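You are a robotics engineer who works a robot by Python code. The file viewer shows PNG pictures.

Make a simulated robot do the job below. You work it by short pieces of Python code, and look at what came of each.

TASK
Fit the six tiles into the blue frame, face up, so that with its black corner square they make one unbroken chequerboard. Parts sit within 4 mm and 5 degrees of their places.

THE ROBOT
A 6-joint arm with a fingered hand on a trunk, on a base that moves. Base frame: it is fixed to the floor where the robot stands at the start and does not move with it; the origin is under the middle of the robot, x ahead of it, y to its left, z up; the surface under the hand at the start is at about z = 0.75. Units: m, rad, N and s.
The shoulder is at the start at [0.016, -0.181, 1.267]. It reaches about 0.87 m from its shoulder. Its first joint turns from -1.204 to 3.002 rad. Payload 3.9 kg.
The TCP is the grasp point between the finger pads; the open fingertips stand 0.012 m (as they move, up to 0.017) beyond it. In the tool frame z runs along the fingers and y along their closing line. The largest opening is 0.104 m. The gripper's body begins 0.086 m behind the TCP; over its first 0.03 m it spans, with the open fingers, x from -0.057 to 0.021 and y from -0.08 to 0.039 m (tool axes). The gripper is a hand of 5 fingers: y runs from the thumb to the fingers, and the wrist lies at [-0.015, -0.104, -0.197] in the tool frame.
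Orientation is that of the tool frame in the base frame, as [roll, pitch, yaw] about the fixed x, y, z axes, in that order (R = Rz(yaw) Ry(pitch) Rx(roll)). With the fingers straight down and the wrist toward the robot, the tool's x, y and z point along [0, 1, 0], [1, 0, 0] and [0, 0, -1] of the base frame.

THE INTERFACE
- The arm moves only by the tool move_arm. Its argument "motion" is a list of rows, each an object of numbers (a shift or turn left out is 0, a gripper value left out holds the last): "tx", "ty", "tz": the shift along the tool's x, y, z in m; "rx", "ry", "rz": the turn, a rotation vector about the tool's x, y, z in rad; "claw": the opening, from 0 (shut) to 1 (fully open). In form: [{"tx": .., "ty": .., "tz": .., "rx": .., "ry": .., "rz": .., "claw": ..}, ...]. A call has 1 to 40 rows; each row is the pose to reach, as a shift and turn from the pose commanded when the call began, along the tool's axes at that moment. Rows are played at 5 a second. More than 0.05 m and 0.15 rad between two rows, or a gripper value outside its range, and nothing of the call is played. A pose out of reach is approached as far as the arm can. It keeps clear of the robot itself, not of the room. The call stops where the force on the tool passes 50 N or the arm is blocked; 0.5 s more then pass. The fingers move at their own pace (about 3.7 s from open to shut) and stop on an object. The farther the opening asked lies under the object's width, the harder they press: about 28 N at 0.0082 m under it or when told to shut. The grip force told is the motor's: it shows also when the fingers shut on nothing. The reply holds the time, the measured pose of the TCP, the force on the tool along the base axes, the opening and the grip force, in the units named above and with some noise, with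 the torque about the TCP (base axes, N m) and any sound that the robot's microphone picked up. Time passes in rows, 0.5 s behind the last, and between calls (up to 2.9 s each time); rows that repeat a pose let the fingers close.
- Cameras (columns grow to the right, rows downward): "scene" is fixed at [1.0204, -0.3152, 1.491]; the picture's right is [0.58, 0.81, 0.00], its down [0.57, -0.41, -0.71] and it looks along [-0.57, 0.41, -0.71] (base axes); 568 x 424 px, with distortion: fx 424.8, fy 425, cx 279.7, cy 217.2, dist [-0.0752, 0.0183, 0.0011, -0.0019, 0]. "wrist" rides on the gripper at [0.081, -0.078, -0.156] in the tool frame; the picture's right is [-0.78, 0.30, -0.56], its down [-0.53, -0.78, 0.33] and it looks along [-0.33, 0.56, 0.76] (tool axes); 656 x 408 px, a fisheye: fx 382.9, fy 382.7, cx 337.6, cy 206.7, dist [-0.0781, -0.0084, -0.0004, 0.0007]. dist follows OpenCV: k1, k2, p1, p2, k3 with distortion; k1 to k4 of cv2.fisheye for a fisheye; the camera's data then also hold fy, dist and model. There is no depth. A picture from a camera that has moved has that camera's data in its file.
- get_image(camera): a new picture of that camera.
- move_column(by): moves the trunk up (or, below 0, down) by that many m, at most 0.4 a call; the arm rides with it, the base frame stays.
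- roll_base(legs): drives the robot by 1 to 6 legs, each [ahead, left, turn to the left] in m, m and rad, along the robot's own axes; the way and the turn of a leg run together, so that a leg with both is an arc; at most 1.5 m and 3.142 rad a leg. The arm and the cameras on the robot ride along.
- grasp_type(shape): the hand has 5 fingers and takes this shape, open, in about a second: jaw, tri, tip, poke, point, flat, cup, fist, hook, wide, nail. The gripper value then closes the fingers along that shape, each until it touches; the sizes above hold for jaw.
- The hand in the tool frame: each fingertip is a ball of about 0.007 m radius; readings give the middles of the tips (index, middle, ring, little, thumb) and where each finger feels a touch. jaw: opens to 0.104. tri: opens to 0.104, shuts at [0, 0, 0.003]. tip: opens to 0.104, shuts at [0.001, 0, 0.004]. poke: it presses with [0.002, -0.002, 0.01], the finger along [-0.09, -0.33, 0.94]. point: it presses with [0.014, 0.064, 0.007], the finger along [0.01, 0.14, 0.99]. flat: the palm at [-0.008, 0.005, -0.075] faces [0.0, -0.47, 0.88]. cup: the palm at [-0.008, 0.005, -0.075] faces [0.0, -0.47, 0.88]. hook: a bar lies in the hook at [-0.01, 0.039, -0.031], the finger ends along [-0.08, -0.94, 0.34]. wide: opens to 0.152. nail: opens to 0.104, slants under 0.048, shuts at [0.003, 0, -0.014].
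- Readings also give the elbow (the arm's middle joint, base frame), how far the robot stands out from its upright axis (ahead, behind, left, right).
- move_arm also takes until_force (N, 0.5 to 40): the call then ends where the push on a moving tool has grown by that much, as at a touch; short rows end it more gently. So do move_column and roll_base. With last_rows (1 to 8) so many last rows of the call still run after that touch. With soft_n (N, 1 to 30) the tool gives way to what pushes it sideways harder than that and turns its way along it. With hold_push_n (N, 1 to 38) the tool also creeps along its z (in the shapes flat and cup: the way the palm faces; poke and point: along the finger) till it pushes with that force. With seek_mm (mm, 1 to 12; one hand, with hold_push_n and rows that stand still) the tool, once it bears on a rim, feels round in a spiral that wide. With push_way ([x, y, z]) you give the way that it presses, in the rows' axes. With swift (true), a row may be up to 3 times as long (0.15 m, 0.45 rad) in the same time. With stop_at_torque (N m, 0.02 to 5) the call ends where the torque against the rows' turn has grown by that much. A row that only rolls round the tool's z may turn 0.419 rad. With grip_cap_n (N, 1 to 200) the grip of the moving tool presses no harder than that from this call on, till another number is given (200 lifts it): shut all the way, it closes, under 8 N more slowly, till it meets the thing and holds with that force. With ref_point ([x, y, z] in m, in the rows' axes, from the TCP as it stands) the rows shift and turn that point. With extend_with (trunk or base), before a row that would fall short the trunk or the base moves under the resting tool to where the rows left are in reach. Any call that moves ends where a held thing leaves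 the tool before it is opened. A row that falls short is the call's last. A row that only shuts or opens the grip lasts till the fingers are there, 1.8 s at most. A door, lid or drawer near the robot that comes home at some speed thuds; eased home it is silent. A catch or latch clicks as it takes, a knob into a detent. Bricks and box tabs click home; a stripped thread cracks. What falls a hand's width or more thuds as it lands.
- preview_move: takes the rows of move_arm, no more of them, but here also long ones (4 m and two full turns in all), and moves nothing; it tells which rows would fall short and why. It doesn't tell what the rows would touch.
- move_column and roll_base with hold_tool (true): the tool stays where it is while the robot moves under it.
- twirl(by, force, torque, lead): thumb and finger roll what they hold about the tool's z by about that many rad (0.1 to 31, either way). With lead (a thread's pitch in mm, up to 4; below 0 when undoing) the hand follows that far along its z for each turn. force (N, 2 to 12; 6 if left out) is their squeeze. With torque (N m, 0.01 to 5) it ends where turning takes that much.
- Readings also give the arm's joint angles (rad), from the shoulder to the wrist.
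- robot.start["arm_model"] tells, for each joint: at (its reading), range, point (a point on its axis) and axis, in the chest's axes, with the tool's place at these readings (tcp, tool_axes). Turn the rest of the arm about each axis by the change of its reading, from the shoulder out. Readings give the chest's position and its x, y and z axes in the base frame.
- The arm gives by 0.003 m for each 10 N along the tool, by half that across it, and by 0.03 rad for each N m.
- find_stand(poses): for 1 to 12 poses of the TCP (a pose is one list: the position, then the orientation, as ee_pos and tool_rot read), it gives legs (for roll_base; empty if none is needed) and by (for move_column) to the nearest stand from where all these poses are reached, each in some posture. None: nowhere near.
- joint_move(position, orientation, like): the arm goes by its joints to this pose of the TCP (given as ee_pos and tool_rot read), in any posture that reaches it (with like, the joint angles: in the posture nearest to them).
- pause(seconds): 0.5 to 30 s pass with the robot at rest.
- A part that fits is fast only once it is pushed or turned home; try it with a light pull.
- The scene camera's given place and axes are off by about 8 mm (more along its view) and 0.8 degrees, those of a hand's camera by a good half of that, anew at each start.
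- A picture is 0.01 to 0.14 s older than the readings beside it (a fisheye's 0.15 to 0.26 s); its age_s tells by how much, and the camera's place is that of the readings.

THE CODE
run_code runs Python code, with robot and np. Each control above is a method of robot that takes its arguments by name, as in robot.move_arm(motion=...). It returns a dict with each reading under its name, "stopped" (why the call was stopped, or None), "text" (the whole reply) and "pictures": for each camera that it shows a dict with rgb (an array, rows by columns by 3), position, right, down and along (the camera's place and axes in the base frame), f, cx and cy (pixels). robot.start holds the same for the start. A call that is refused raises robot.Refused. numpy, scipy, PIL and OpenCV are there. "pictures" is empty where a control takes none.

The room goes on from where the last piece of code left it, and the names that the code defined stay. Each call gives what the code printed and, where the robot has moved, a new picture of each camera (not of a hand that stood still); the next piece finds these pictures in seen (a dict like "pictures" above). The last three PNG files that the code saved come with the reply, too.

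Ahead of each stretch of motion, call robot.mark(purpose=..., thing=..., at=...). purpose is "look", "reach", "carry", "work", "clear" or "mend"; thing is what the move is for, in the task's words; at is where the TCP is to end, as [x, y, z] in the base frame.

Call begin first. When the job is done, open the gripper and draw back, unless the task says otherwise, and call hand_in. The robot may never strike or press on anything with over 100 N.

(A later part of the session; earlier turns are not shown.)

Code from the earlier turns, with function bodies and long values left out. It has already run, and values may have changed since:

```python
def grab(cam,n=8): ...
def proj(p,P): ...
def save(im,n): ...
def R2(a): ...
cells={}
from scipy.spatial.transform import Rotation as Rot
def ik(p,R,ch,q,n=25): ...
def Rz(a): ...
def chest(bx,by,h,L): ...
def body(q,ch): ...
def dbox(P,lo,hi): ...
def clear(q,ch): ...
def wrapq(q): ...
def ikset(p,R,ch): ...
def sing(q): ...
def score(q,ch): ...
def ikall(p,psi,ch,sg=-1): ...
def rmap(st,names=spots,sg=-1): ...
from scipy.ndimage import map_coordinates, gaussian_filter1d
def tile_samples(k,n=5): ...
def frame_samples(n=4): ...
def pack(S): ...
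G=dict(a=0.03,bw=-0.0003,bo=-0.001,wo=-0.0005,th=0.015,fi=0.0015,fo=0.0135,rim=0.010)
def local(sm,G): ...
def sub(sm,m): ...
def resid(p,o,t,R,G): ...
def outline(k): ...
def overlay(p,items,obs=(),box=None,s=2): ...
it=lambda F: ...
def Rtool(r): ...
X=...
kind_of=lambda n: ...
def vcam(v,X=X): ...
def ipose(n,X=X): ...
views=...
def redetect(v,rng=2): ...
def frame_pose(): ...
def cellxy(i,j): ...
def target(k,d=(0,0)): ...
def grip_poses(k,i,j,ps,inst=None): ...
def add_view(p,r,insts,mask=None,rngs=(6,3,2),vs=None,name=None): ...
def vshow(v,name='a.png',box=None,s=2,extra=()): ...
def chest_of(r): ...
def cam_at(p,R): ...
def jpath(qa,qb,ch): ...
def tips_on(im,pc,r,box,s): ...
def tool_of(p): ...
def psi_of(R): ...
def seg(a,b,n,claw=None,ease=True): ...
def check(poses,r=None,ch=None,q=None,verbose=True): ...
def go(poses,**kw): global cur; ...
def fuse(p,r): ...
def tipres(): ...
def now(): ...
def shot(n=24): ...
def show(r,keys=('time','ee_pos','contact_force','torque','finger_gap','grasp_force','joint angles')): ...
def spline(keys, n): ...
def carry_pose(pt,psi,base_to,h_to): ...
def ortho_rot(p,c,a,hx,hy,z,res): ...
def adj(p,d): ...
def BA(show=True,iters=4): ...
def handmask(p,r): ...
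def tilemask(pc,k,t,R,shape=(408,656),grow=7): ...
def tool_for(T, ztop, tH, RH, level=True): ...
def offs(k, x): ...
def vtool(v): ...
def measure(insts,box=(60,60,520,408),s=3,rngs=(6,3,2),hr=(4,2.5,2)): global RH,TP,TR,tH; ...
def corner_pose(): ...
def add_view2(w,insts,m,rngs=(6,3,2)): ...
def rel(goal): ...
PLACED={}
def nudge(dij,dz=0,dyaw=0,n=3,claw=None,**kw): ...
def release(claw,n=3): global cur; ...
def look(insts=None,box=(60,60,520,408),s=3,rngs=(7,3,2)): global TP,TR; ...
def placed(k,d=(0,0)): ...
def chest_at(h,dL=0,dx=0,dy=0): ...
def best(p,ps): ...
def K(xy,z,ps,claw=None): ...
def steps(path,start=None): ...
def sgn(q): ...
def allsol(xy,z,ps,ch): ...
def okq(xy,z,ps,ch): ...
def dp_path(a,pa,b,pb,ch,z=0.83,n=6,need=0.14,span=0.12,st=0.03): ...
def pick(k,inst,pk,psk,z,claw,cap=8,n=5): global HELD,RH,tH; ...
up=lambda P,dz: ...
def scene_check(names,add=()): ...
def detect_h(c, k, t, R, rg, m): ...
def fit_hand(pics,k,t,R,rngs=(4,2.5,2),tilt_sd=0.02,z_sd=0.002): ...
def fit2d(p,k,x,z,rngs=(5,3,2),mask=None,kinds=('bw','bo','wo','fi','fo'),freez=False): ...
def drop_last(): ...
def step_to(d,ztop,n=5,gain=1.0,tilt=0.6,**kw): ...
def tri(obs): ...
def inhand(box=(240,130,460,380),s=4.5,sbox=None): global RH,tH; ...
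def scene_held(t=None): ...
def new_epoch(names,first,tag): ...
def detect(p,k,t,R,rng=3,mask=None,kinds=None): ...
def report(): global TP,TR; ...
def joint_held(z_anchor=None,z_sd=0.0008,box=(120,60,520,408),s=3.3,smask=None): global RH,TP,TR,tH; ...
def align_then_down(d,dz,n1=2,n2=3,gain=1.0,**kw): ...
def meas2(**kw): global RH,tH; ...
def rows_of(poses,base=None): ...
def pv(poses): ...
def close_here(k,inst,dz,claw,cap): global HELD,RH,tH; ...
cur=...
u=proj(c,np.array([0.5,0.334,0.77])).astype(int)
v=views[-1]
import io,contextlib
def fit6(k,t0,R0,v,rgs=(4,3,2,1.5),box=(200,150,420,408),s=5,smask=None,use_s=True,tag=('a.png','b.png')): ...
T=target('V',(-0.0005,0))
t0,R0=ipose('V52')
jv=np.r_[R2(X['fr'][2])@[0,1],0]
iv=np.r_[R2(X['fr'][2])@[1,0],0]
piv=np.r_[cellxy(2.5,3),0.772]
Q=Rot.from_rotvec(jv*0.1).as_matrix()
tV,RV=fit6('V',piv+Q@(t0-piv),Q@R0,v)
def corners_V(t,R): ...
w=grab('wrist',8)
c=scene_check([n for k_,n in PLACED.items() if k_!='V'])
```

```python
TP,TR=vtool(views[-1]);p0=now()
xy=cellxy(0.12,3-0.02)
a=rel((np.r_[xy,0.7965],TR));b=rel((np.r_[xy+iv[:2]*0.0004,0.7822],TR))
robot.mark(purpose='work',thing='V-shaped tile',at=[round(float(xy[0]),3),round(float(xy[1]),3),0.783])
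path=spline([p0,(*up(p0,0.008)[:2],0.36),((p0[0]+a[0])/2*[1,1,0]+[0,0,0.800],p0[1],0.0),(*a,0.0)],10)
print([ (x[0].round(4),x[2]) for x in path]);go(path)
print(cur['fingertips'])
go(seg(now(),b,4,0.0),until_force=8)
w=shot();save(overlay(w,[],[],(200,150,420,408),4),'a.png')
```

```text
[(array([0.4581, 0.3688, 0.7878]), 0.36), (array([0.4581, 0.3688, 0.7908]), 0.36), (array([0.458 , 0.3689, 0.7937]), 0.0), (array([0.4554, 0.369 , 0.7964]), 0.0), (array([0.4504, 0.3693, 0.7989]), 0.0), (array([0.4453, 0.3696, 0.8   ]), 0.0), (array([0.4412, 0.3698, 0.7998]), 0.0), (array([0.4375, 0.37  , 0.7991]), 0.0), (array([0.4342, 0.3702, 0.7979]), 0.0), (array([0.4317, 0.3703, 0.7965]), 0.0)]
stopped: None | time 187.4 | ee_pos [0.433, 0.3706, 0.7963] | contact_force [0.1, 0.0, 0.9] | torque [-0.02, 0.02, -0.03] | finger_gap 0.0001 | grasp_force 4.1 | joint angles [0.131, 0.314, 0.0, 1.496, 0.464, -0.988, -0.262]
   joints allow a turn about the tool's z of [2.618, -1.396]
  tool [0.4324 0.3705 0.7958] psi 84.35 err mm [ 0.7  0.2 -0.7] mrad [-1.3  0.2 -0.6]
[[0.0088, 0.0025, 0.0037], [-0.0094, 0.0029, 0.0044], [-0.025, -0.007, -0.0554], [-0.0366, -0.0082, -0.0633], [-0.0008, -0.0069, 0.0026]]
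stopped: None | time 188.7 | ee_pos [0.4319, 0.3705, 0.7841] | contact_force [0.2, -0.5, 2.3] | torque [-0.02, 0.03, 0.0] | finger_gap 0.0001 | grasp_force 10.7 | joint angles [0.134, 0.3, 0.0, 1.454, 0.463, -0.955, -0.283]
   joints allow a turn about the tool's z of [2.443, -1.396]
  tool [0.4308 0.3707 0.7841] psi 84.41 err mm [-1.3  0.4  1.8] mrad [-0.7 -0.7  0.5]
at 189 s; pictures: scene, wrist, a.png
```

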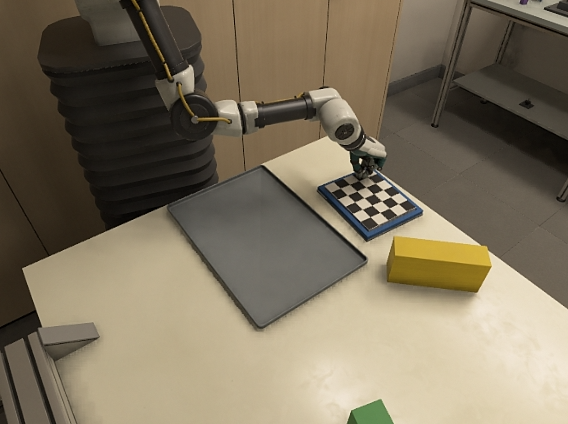

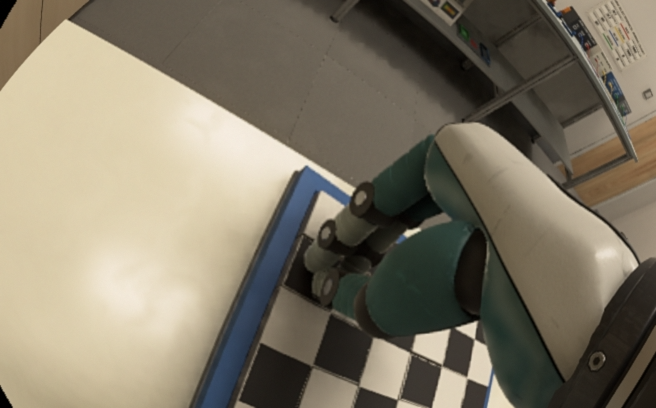

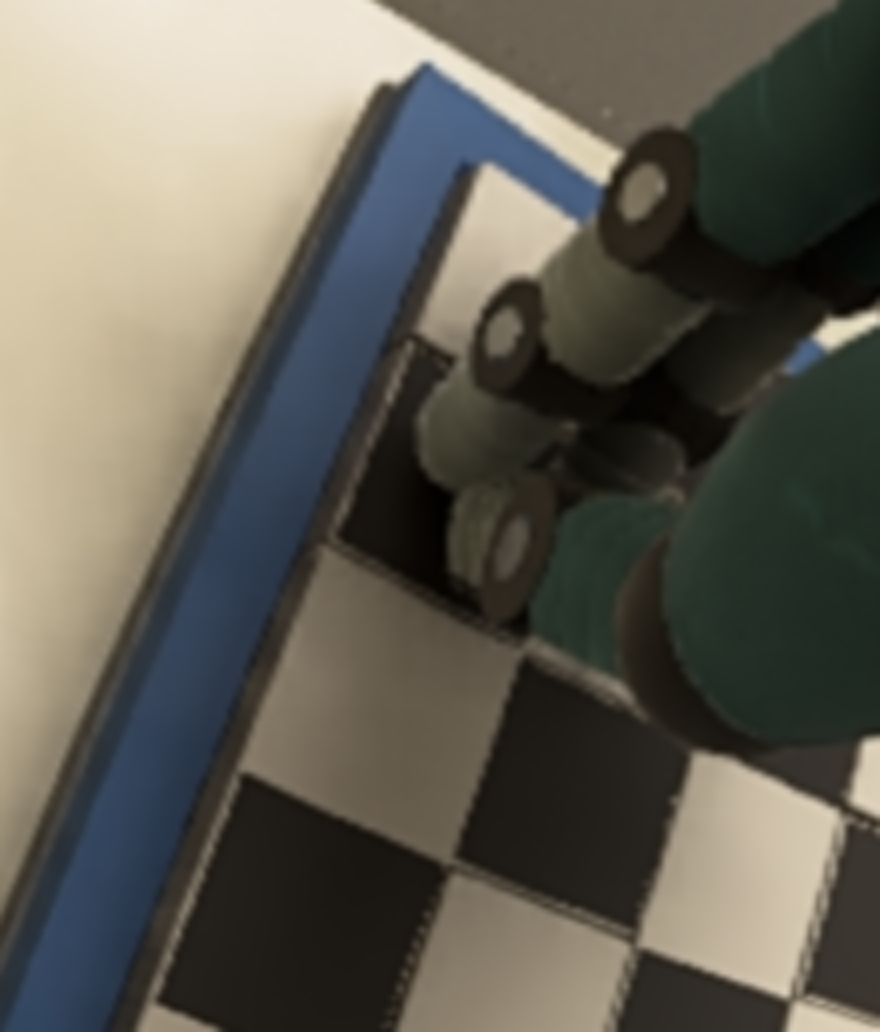

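```python
print(cur['text'])
with contextlib.redirect_stdout(io.StringIO()): v=look(['fr','L12','J28','U22','P45'])
X['V52']=target('V',(-0.0008,-0.0005));tV,RV=fit6('V',*ipose('V52'),v,rgs=(3,2,1.5));corners_V(tV,RV);print(TP)
```

```text
time: 188.7
ee_pos: [0.4319, 0.3705, 0.7841]
tool_rot: [3.132, 0.004, 3.043]
contact_force: [0.2, -0.5, 2.3]
torque: [-0.02, 0.03, 0.0]
finger_gap: 0.0001
grasp_force: 10.7
shape: tri
fingertips: [[0.0088, 0.0025, 0.0037], [-0.0089, 0.0019, 0.0026], [-0.0259, -0.0061, -0.0607], [-0.0359, -0.0069, -0.0665], [-0.0001, -0.0053, 0.0015]]
joint angles: [0.134, 0.3, 0.0, 1.454, 0.463, -0.955, -0.283]
elbow: [0.2679, 0.0004, 1.017]
joints allow a turn about the tool's z of: [2.443, -1.396]
trunk travel left (down, up): [-0.426, 0.031]
robot x, y, heading: [-0.0249, 0.0015, 1.277]
stands out: [0.532, 0.323, 0.293, 0.403]
chest position: [-0.0261, -0.029, 1.3228]
chest axes: [[0.2882, 0.9576, -0.0035], [-0.9576, 0.2882, 0.0027], [0.0036, 0.0026, 1.0]]
stops so far: 1
V n 45 71 res 0.24 0.16 sd [0.1 0.1 0.2 5.3 4.7 2.5]
  offset [-0.4  -0.76 -0.57] centre z 0.7724 tilt (i,j) mrad [-22.1 -10.2]
(-0.5, 2.5) top dz -0.9 top dij [-0.3 -0.2] bottom dij [ 0. -0.]
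(-0.5, 3.5) top dz -0.6 top dij [-0.1 -0.2] bottom dij [ 0.3 -0. ]
(2.5, 3.5) top dz 1.4 top dij [-0.1 -1.1] bottom dij [ 0.3 -0.9]
(2.5, 0.5) top dz 0.5 top dij [-0.9 -1.1] bottom dij [-0.6 -0.9]
(1.5, 0.5) top dz -0.2 top dij [-0.9 -0.8] bottom dij [-0.6 -0.6]
(1.5, 2.5) top dz 0.4 top dij [-0.4 -0.8] bottom dij [-0.  -0.6]
[0.43116848 0.37114673 0.78322614]
at 189 s; pictures: b.png, a.png
```

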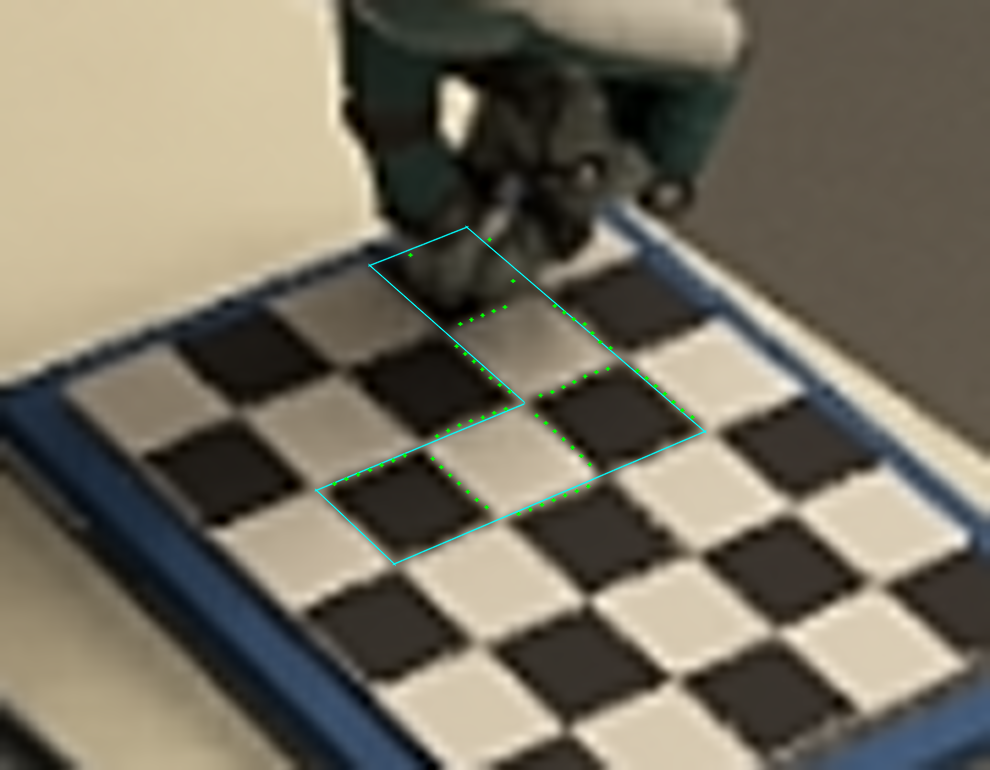

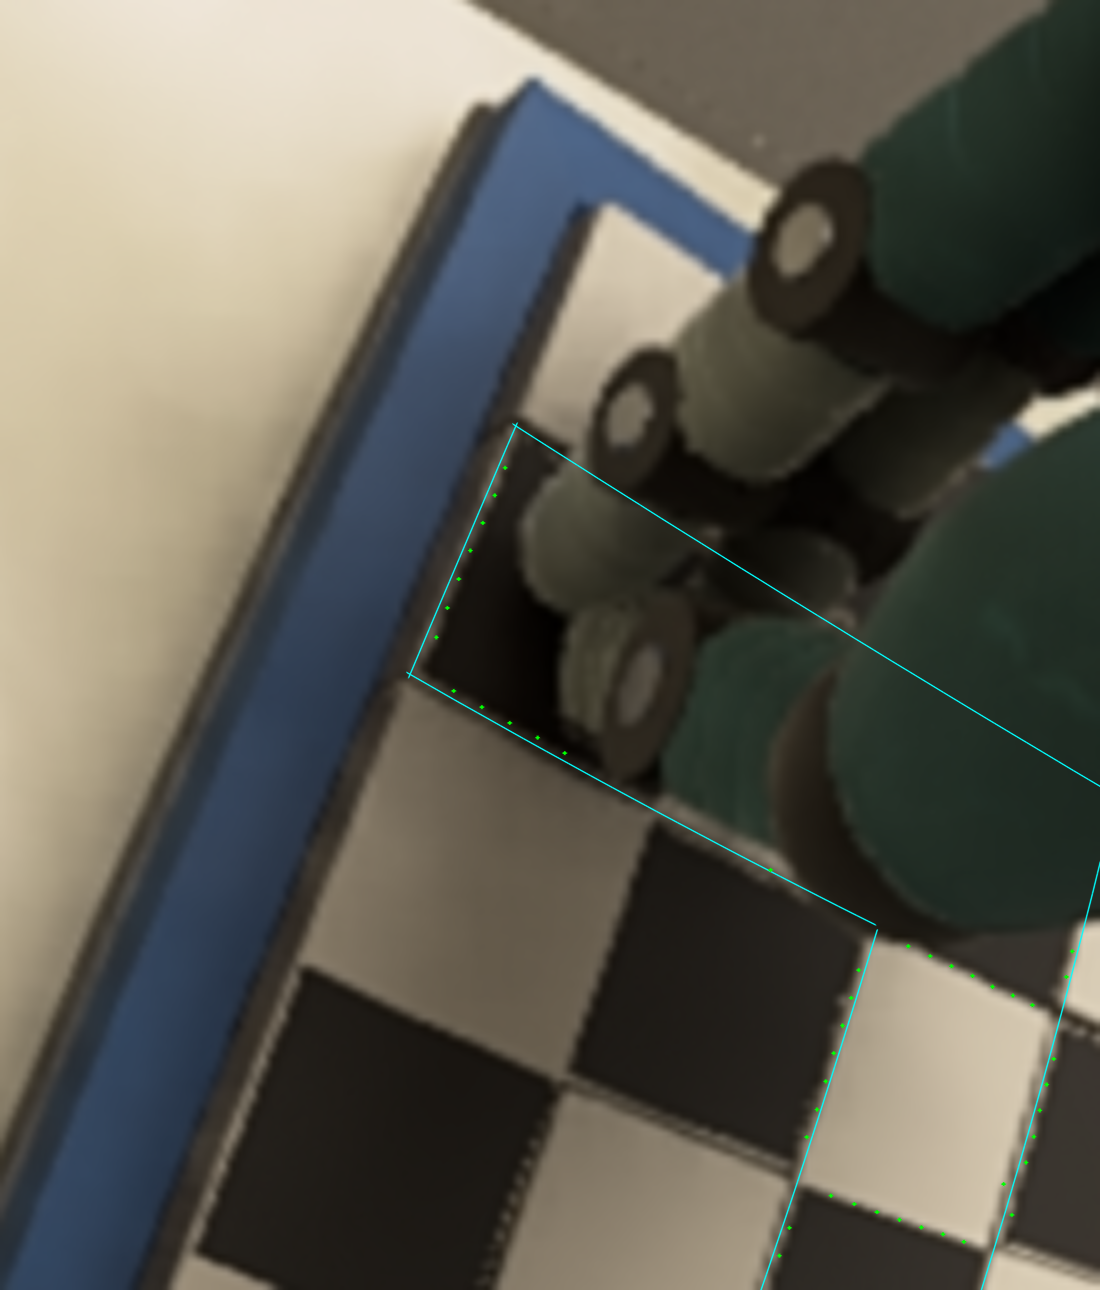

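```python
hm=handmask(views[-1]['p'],cur);pts=np.array([np.r_[cellxy(i,j),0.772] for i in np.arange(-0.5,5.6) for j in np.arange(-0.5,4.6)])
ch=chest_of(cur);cw0=vcam(views[-1]);res=[]
for x in (0.38,0.42,0.46,0.5):
  for y in (0.14,0.18,0.22,0.26):
    for ps in (40,55,70,84):
        p,R,_=K((x,y),0.87,ps);Pl=TP+((pts-p)@R)@TR.T;uv=proj(cw0,Pl).round().astype(int)
        ok=(uv[:,0]>5)&(uv[:,0]<650)&(uv[:,1]>5)&(uv[:,1]<402);vis=sum(1 for u,o in zip(uv,ok) if o and not hm[u[1],u[0]])
        res.append((vis,x,y,ps))
for r in sorted(res,reverse=True)[:14]:print(r,round(okq(r[1:3],0.87,r[3],ch)[0],2))
```

```text
(42, 0.5, 0.18, 55) 0.09
(42, 0.5, 0.18, 40) 0.24
(42, 0.5, 0.14, 40) -1
(42, 0.46, 0.18, 40) 0.3
(42, 0.46, 0.14, 40) 0.09
(42, 0.42, 0.14, 40) 0.22
(41, 0.5, 0.22, 40) 0.42
(41, 0.46, 0.14, 55) -1
(41, 0.42, 0.18, 40) 0.35
(41, 0.38, 0.14, 40) 0.24
(40, 0.5, 0.14, 70) -1
(40, 0.5, 0.14, 55) -1
(40, 0.46, 0.22, 40) 0.46
(40, 0.42, 0.14, 55) 0.05
at 189 s; pictures: none, as the robot has not moved
```

```python
p0=now();end=K((0.46,0.19),0.88,42,1.0)
path=spline([p0,(*up(p0,0.03)[:2],0.0),K((0.44,0.30),0.86,66,1.0),end],16);print(steps(path));q,m=check(path)
if m[0] and m[4]>0.04 and pv(path):
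    robot.mark(purpose='clear',thing='V-shaped tile',at=[0.46,0.19,0.88]);go(path,grip_cap_n=200)
    c=adj(grab('scene',10),X['scene']);u=proj(c,np.array([0.5,0.334,0.77])).astype(int)
    save(overlay(c,[],[],(u[0]-80,u[1]-60,u[0]+80,u[1]+60),6),'b.png');print(cur['text'])
```

```text
(np.float64(0.019), 0.07977057859028892)
model ok/table/self/limit/sing/-step [ 1.     0.136  0.052  0.401  0.073 -0.122] end q [-0.51  0.74  0.    2.11  0.07 -1.11  1.06]
every row is in reach
stopped: None | time 193.2 | ee_pos [0.4626, 0.1883, 0.8786] | contact_force [0.3, -0.2, -0.1] | torque [-0.01, -0.03, -0.01] | finger_gap 0.1032 | grasp_force 0.2 | joint angles [-0.522, 0.749, 0.0, 2.117, 0.073, -1.107, 1.066]
   joints allow a turn about the tool's z of [1.396, -0.524]
  tool [0.462  0.1888 0.8787] psi 42.24 err mm [ 2.  -1.2 -1.3] mrad [-0.6  1.2  4.2]
time: 193.2
ee_pos: [0.4626, 0.1883, 0.8786]
tool_rot: [-3.14, -0.001, 2.308]
contact_force: [0.3, -0.2, -0.1]
torque: [-0.01, -0.03, -0.01]
finger_gap: 0.1032
grasp_force: 0.2
shape: tri
fingertips: [[0.0095, 0.058, 0.0031], [-0.0088, 0.0591, 0.0042], [-0.0247, -0.0073, -0.0551], [-0.038, -0.0075, -0.0622], [-0.0004, -0.0601, 0.0028]]
joint angles: [-0.522, 0.749, 0.0, 2.117, 0.073, -1.107, 1.066]
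elbow: [0.3425, -0.1981, 1.0993]
joints allow a turn about the tool's z of: [1.396, -0.524]
trunk travel left (down, up): [-0.426, 0.031]
robot x, y, heading: [-0.0249, 0.0015, 1.279]
stands out: [0.385, 0.323, 0.293, 0.488]
chest position: [-0.0259, -0.0301, 1.323]
chest axes: [[0.2882, 0.9576, -0.0026], [-0.9576, 0.2882, 0.0034], [0.004, 0.0015, 1.0]]
stops so far: 1
at 193 s; pictures: scene, wrist, b.png
```

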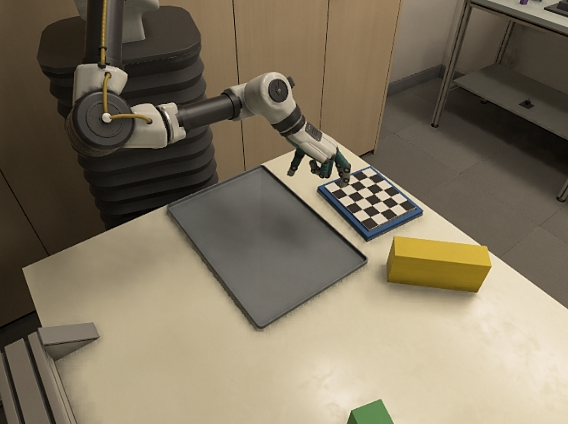

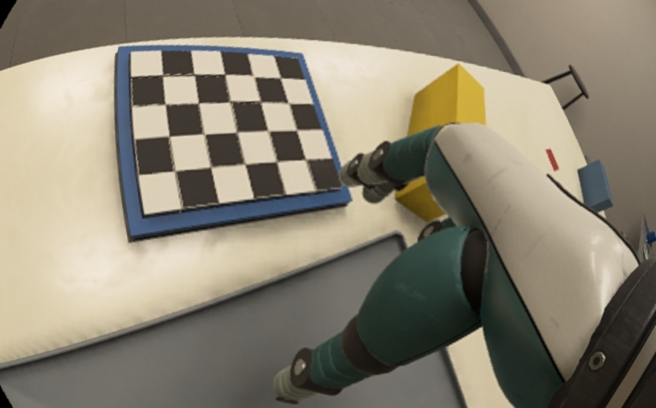

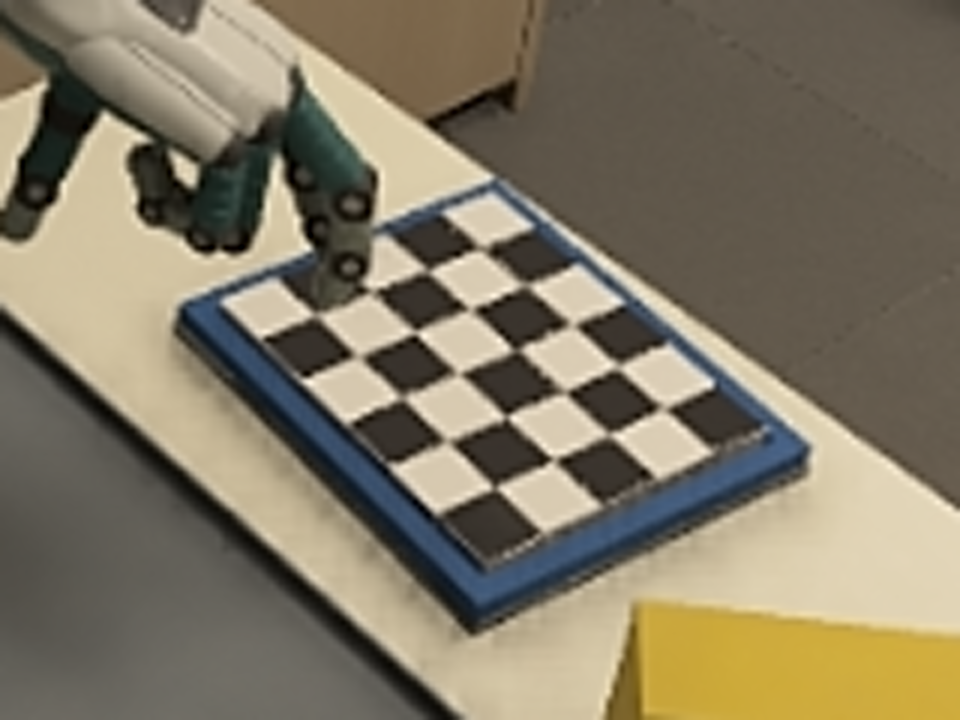

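```python
with contextlib.redirect_stdout(io.StringIO()): v=look(['fr','L12','J28','U22','P45','F37'])
for k_,n_ in PLACED.items(): fit6(k_,*ipose(n_),v,rgs=(2.5,2,1.5),tag=None)
w=grab('wrist',8);save(overlay(w,[],[],(100,30,370,250),4),'a.png')
s0=robot.start['pictures']['scene']['rgb'];s1=grab('scene',4)['rgb']
from PIL import Image
Image.fromarray(np.hstack([np.array(s0),np.array(s1)]).astype(np.uint8)).save('b.png')
```

```text
L n 91 81 res 0.15 0.1 sd [0.1 0.2 0.2 4.8 3.5 3.2]
  offset [-0.62  0.3   0.39] centre z 0.7721 tilt (i,j) mrad [-4.1 -2.2]
U n 96 91 res 0.23 0.17 sd [0.1 0.1 0.2 4.7 3.5 2.5]
  offset [-0.44 -0.32 -0.01] centre z 0.7726 tilt (i,j) mrad [-8.6 -0.1]
J n 73 51 res 0.19 0.12 sd [0.1 0.1 0.2 4.3 7.6 2.1]
  offset [-0.53 -0.37  0.07] centre z 0.7722 tilt (i,j) mrad [-33.   -2.7]
F n 108 105 res 0.31 0.12 sd [0.1 0.1 0.1 3.5 3.4 2.8]
  offset [-0.85 -0.1  -0.19] centre z 0.7722 tilt (i,j) mrad [ -0.7 -13.8]
P n 86 76 res 0.18 0.06 sd [0.1 0.1 0.1 3.5 4.6 3.7]
  offset [-1.54 -0.84  0.42] centre z 0.7722 tilt (i,j) mrad [-2.1  1. ]
V n 98 74 res 0.34 0.17 sd [0.1 0.1 0.2 4.4 5.2 2.7]
  offset [-0.85 -1.4  -0.22] centre z 0.7729 tilt (i,j) mrad [-44.8 -14.4]
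at 193 s; pictures: a.png, b.png
```

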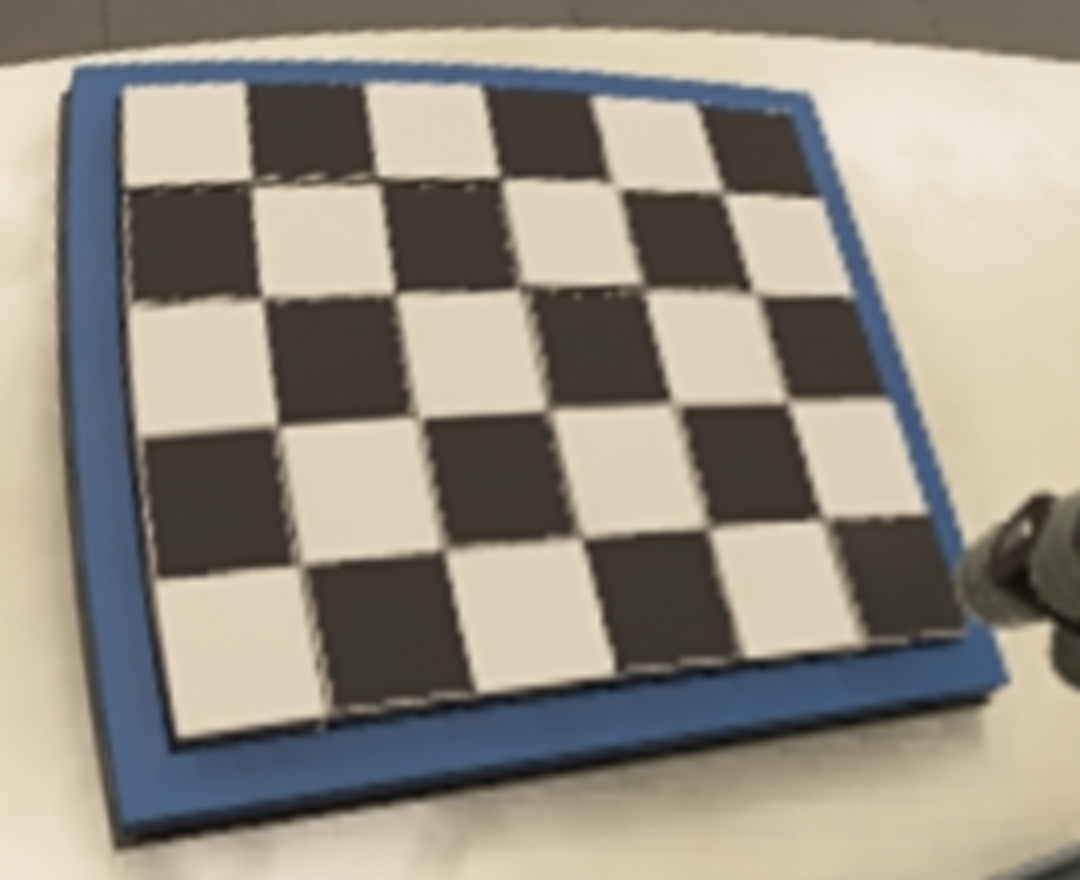

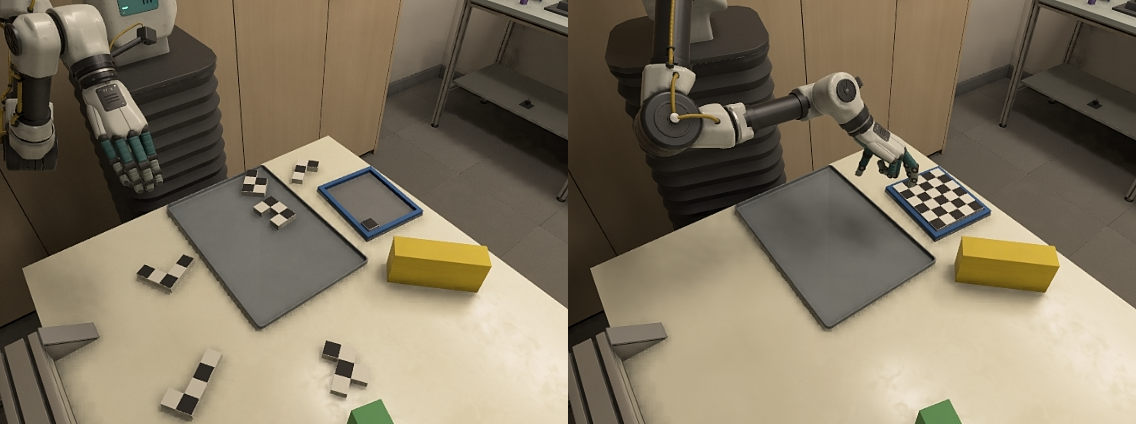

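```python
cw=vcam(v);cw=dict(cw);cw['rgb']=grab('wrist',10)['rgb'];cs=adj(grab('scene',12),X['scene'])
ii,jj=np.meshgrid(np.arange(-1,6,1/75),np.arange(5,-1,-1/75))
o=cellxy(0,0);ei=cellxy(1,0)-o;ej=cellxy(0,1)-o
Pw=np.c_[(o+ii.reshape(-1,1)*ei+jj.reshape(-1,1)*ej),np.full(ii.size,X['zin'][0])]
def rect(c,P):
    uv=proj(c,P);return map_coordinates(np.asarray(c['rgb'],float).mean(2),[uv[:,1],uv[:,0]],order=3)
A_,B_=rect(cw,Pw).reshape(ii.shape),rect(cs,Pw).reshape(ii.shape)
Image.fromarray(np.clip(np.hstack([A_,B_]),0,255).astype(np.uint8)).save('a.png')
# height of each black square from its centroid in both views
for j in range(4,-1,-1):
    row=[]
    for i in range(6):
        if (i+j)%2==0 or (i,j)==(0,1): row.append('        .        ');continue
        m=(abs(ii-i)<0.72)&(abs(jj-j)<0.72)&((abs(ii-i)<0.3)|(abs(jj-j)<0.3));L_=[]
        for c_,I_ in((cw,A_),(cs,B_)):
            e=[]
            for ax,c0_,ot,o0 in((ii,i,jj,j),(jj,j,ii,i)):
                mm=(abs(ax-c0_)<0.72)&(abs(ot-o0)<0.3);vals=np.unique(ax[mm]);pr=np.array([I_[mm&(ax==t_)].mean() for t_ in vals]);d_=gaussian_filter1d(np.gradient(pr),2)
                e.append((vals[d_.argmin()]+vals[d_.argmax()])/2)
            pt=np.r_[cellxy(*e),X['zin'][0]];d_=pt-np.array(c_['position']);L_.append((pt,d_/np.linalg.norm(d_)))
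        M_=[np.eye(3)-np.outer(d_,d_) for _,d_ in L_];x_=np.linalg.solve(sum(M_),sum(m_@p_ for m_,(p_,_) in zip(M_,L_)))
        dd=R2(X['fr'][2]).T@(x_[:2]-cellxy(i,j))*1000;row.append('(%4.1f %4.1f z%4.1f)'%(dd[0],dd[1],(x_[2]-X['zin'][0])*1000))
    print(' '.join(row))
```

```text
.         (-0.6  2.6 z 0.2)         .         (-1.2  3.7 z 0.0)         .         (-0.2  0.2 z 3.3)
(-0.5 -2.9 z 3.5)         .         (-0.8 -0.2 z 0.3)         .         (-1.0 -0.7 z 0.1)         .        
        .         (-0.8 -1.2 z 0.7)         .         (-0.5  0.0 z 0.4)         .         ( 0.1 -2.6 z 3.4)
        .                 .         (-0.5 -0.8 z 0.6)         .         (-0.5 -0.2 z 0.2)         .        
        .         (-0.2  0.5 z 0.5)         .         (-0.8  0.9 z 0.3)         .         (-1.1 -2.1 z-0.0)
at 193 s; pictures: a.png
```

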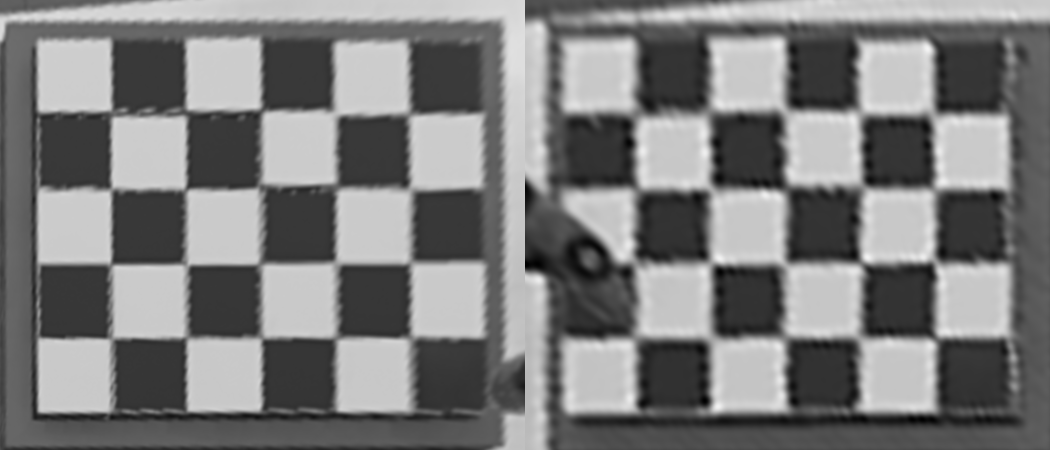

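```python
def edge(I_,ax,c0_,ot,o0,sign):
    mm=(abs(ax-c0_)<0.2)&(abs(ot-o0)<0.3);vals=np.unique(ax[mm]);pr=np.array([I_[mm&(ax==t_)].mean() for t_ in vals])
    lo,hi=pr[:3].mean(),pr[-3:].mean();f_=(pr-lo)/(hi-lo);return (vals[-1]-f_.mean()*(vals[-1]-vals[0])-c0_)*30
for (i,j) in [(0,3),(2,3),(4,3),(1,2),(3,2),(5,2),(5,4)]:
    s=''
    for nm,I_ in(('wrist',A_),('scene',B_)):
        s+=' | %s inner-i edge %.1f, -j edge %.1f'%(nm,edge(I_,ii,i+(0.5 if i<5 else -0.5),jj,j,1),edge(I_,jj,j-0.5,ii,i,1))+(', +j edge %.1f'%edge(I_,jj,j+0.5,ii,i,1) if j<4 else '')
    print((i,j),s)
```

```text
(0, 3)  | wrist inner-i edge -0.7, -j edge -0.3, +j edge 0.2 | scene inner-i edge -1.5, -j edge -0.5, +j edge -0.3
(2, 3)  | wrist inner-i edge -0.8, -j edge -0.6, +j edge 0.6 | scene inner-i edge -1.4, -j edge -0.7, +j edge 0.3
(4, 3)  | wrist inner-i edge -1.4, -j edge 0.0, +j edge -1.0 | scene inner-i edge -2.0, -j edge -0.3, +j edge -1.4
(1, 2)  | wrist inner-i edge -0.8, -j edge -0.6, +j edge -0.8 | scene inner-i edge -1.7, -j edge -0.2, +j edge -1.4
(3, 2)  | wrist inner-i edge -0.8, -j edge -0.1, +j edge 0.8 | scene inner-i edge -1.3, -j edge 0.2, +j edge 0.4
(5, 2)  | wrist inner-i edge -0.4, -j edge 0.4, +j edge -0.6 | scene inner-i edge -0.7, -j edge -0.0, +j edge -0.9
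(5, 4)  | wrist inner-i edge -1.3, -j edge -0.2 | scene inner-i edge -1.8, -j edge -0.5
at 193 s; pictures: none, as the robot has not moved
```

Request:
hand_in()

```text
Handed in.
```

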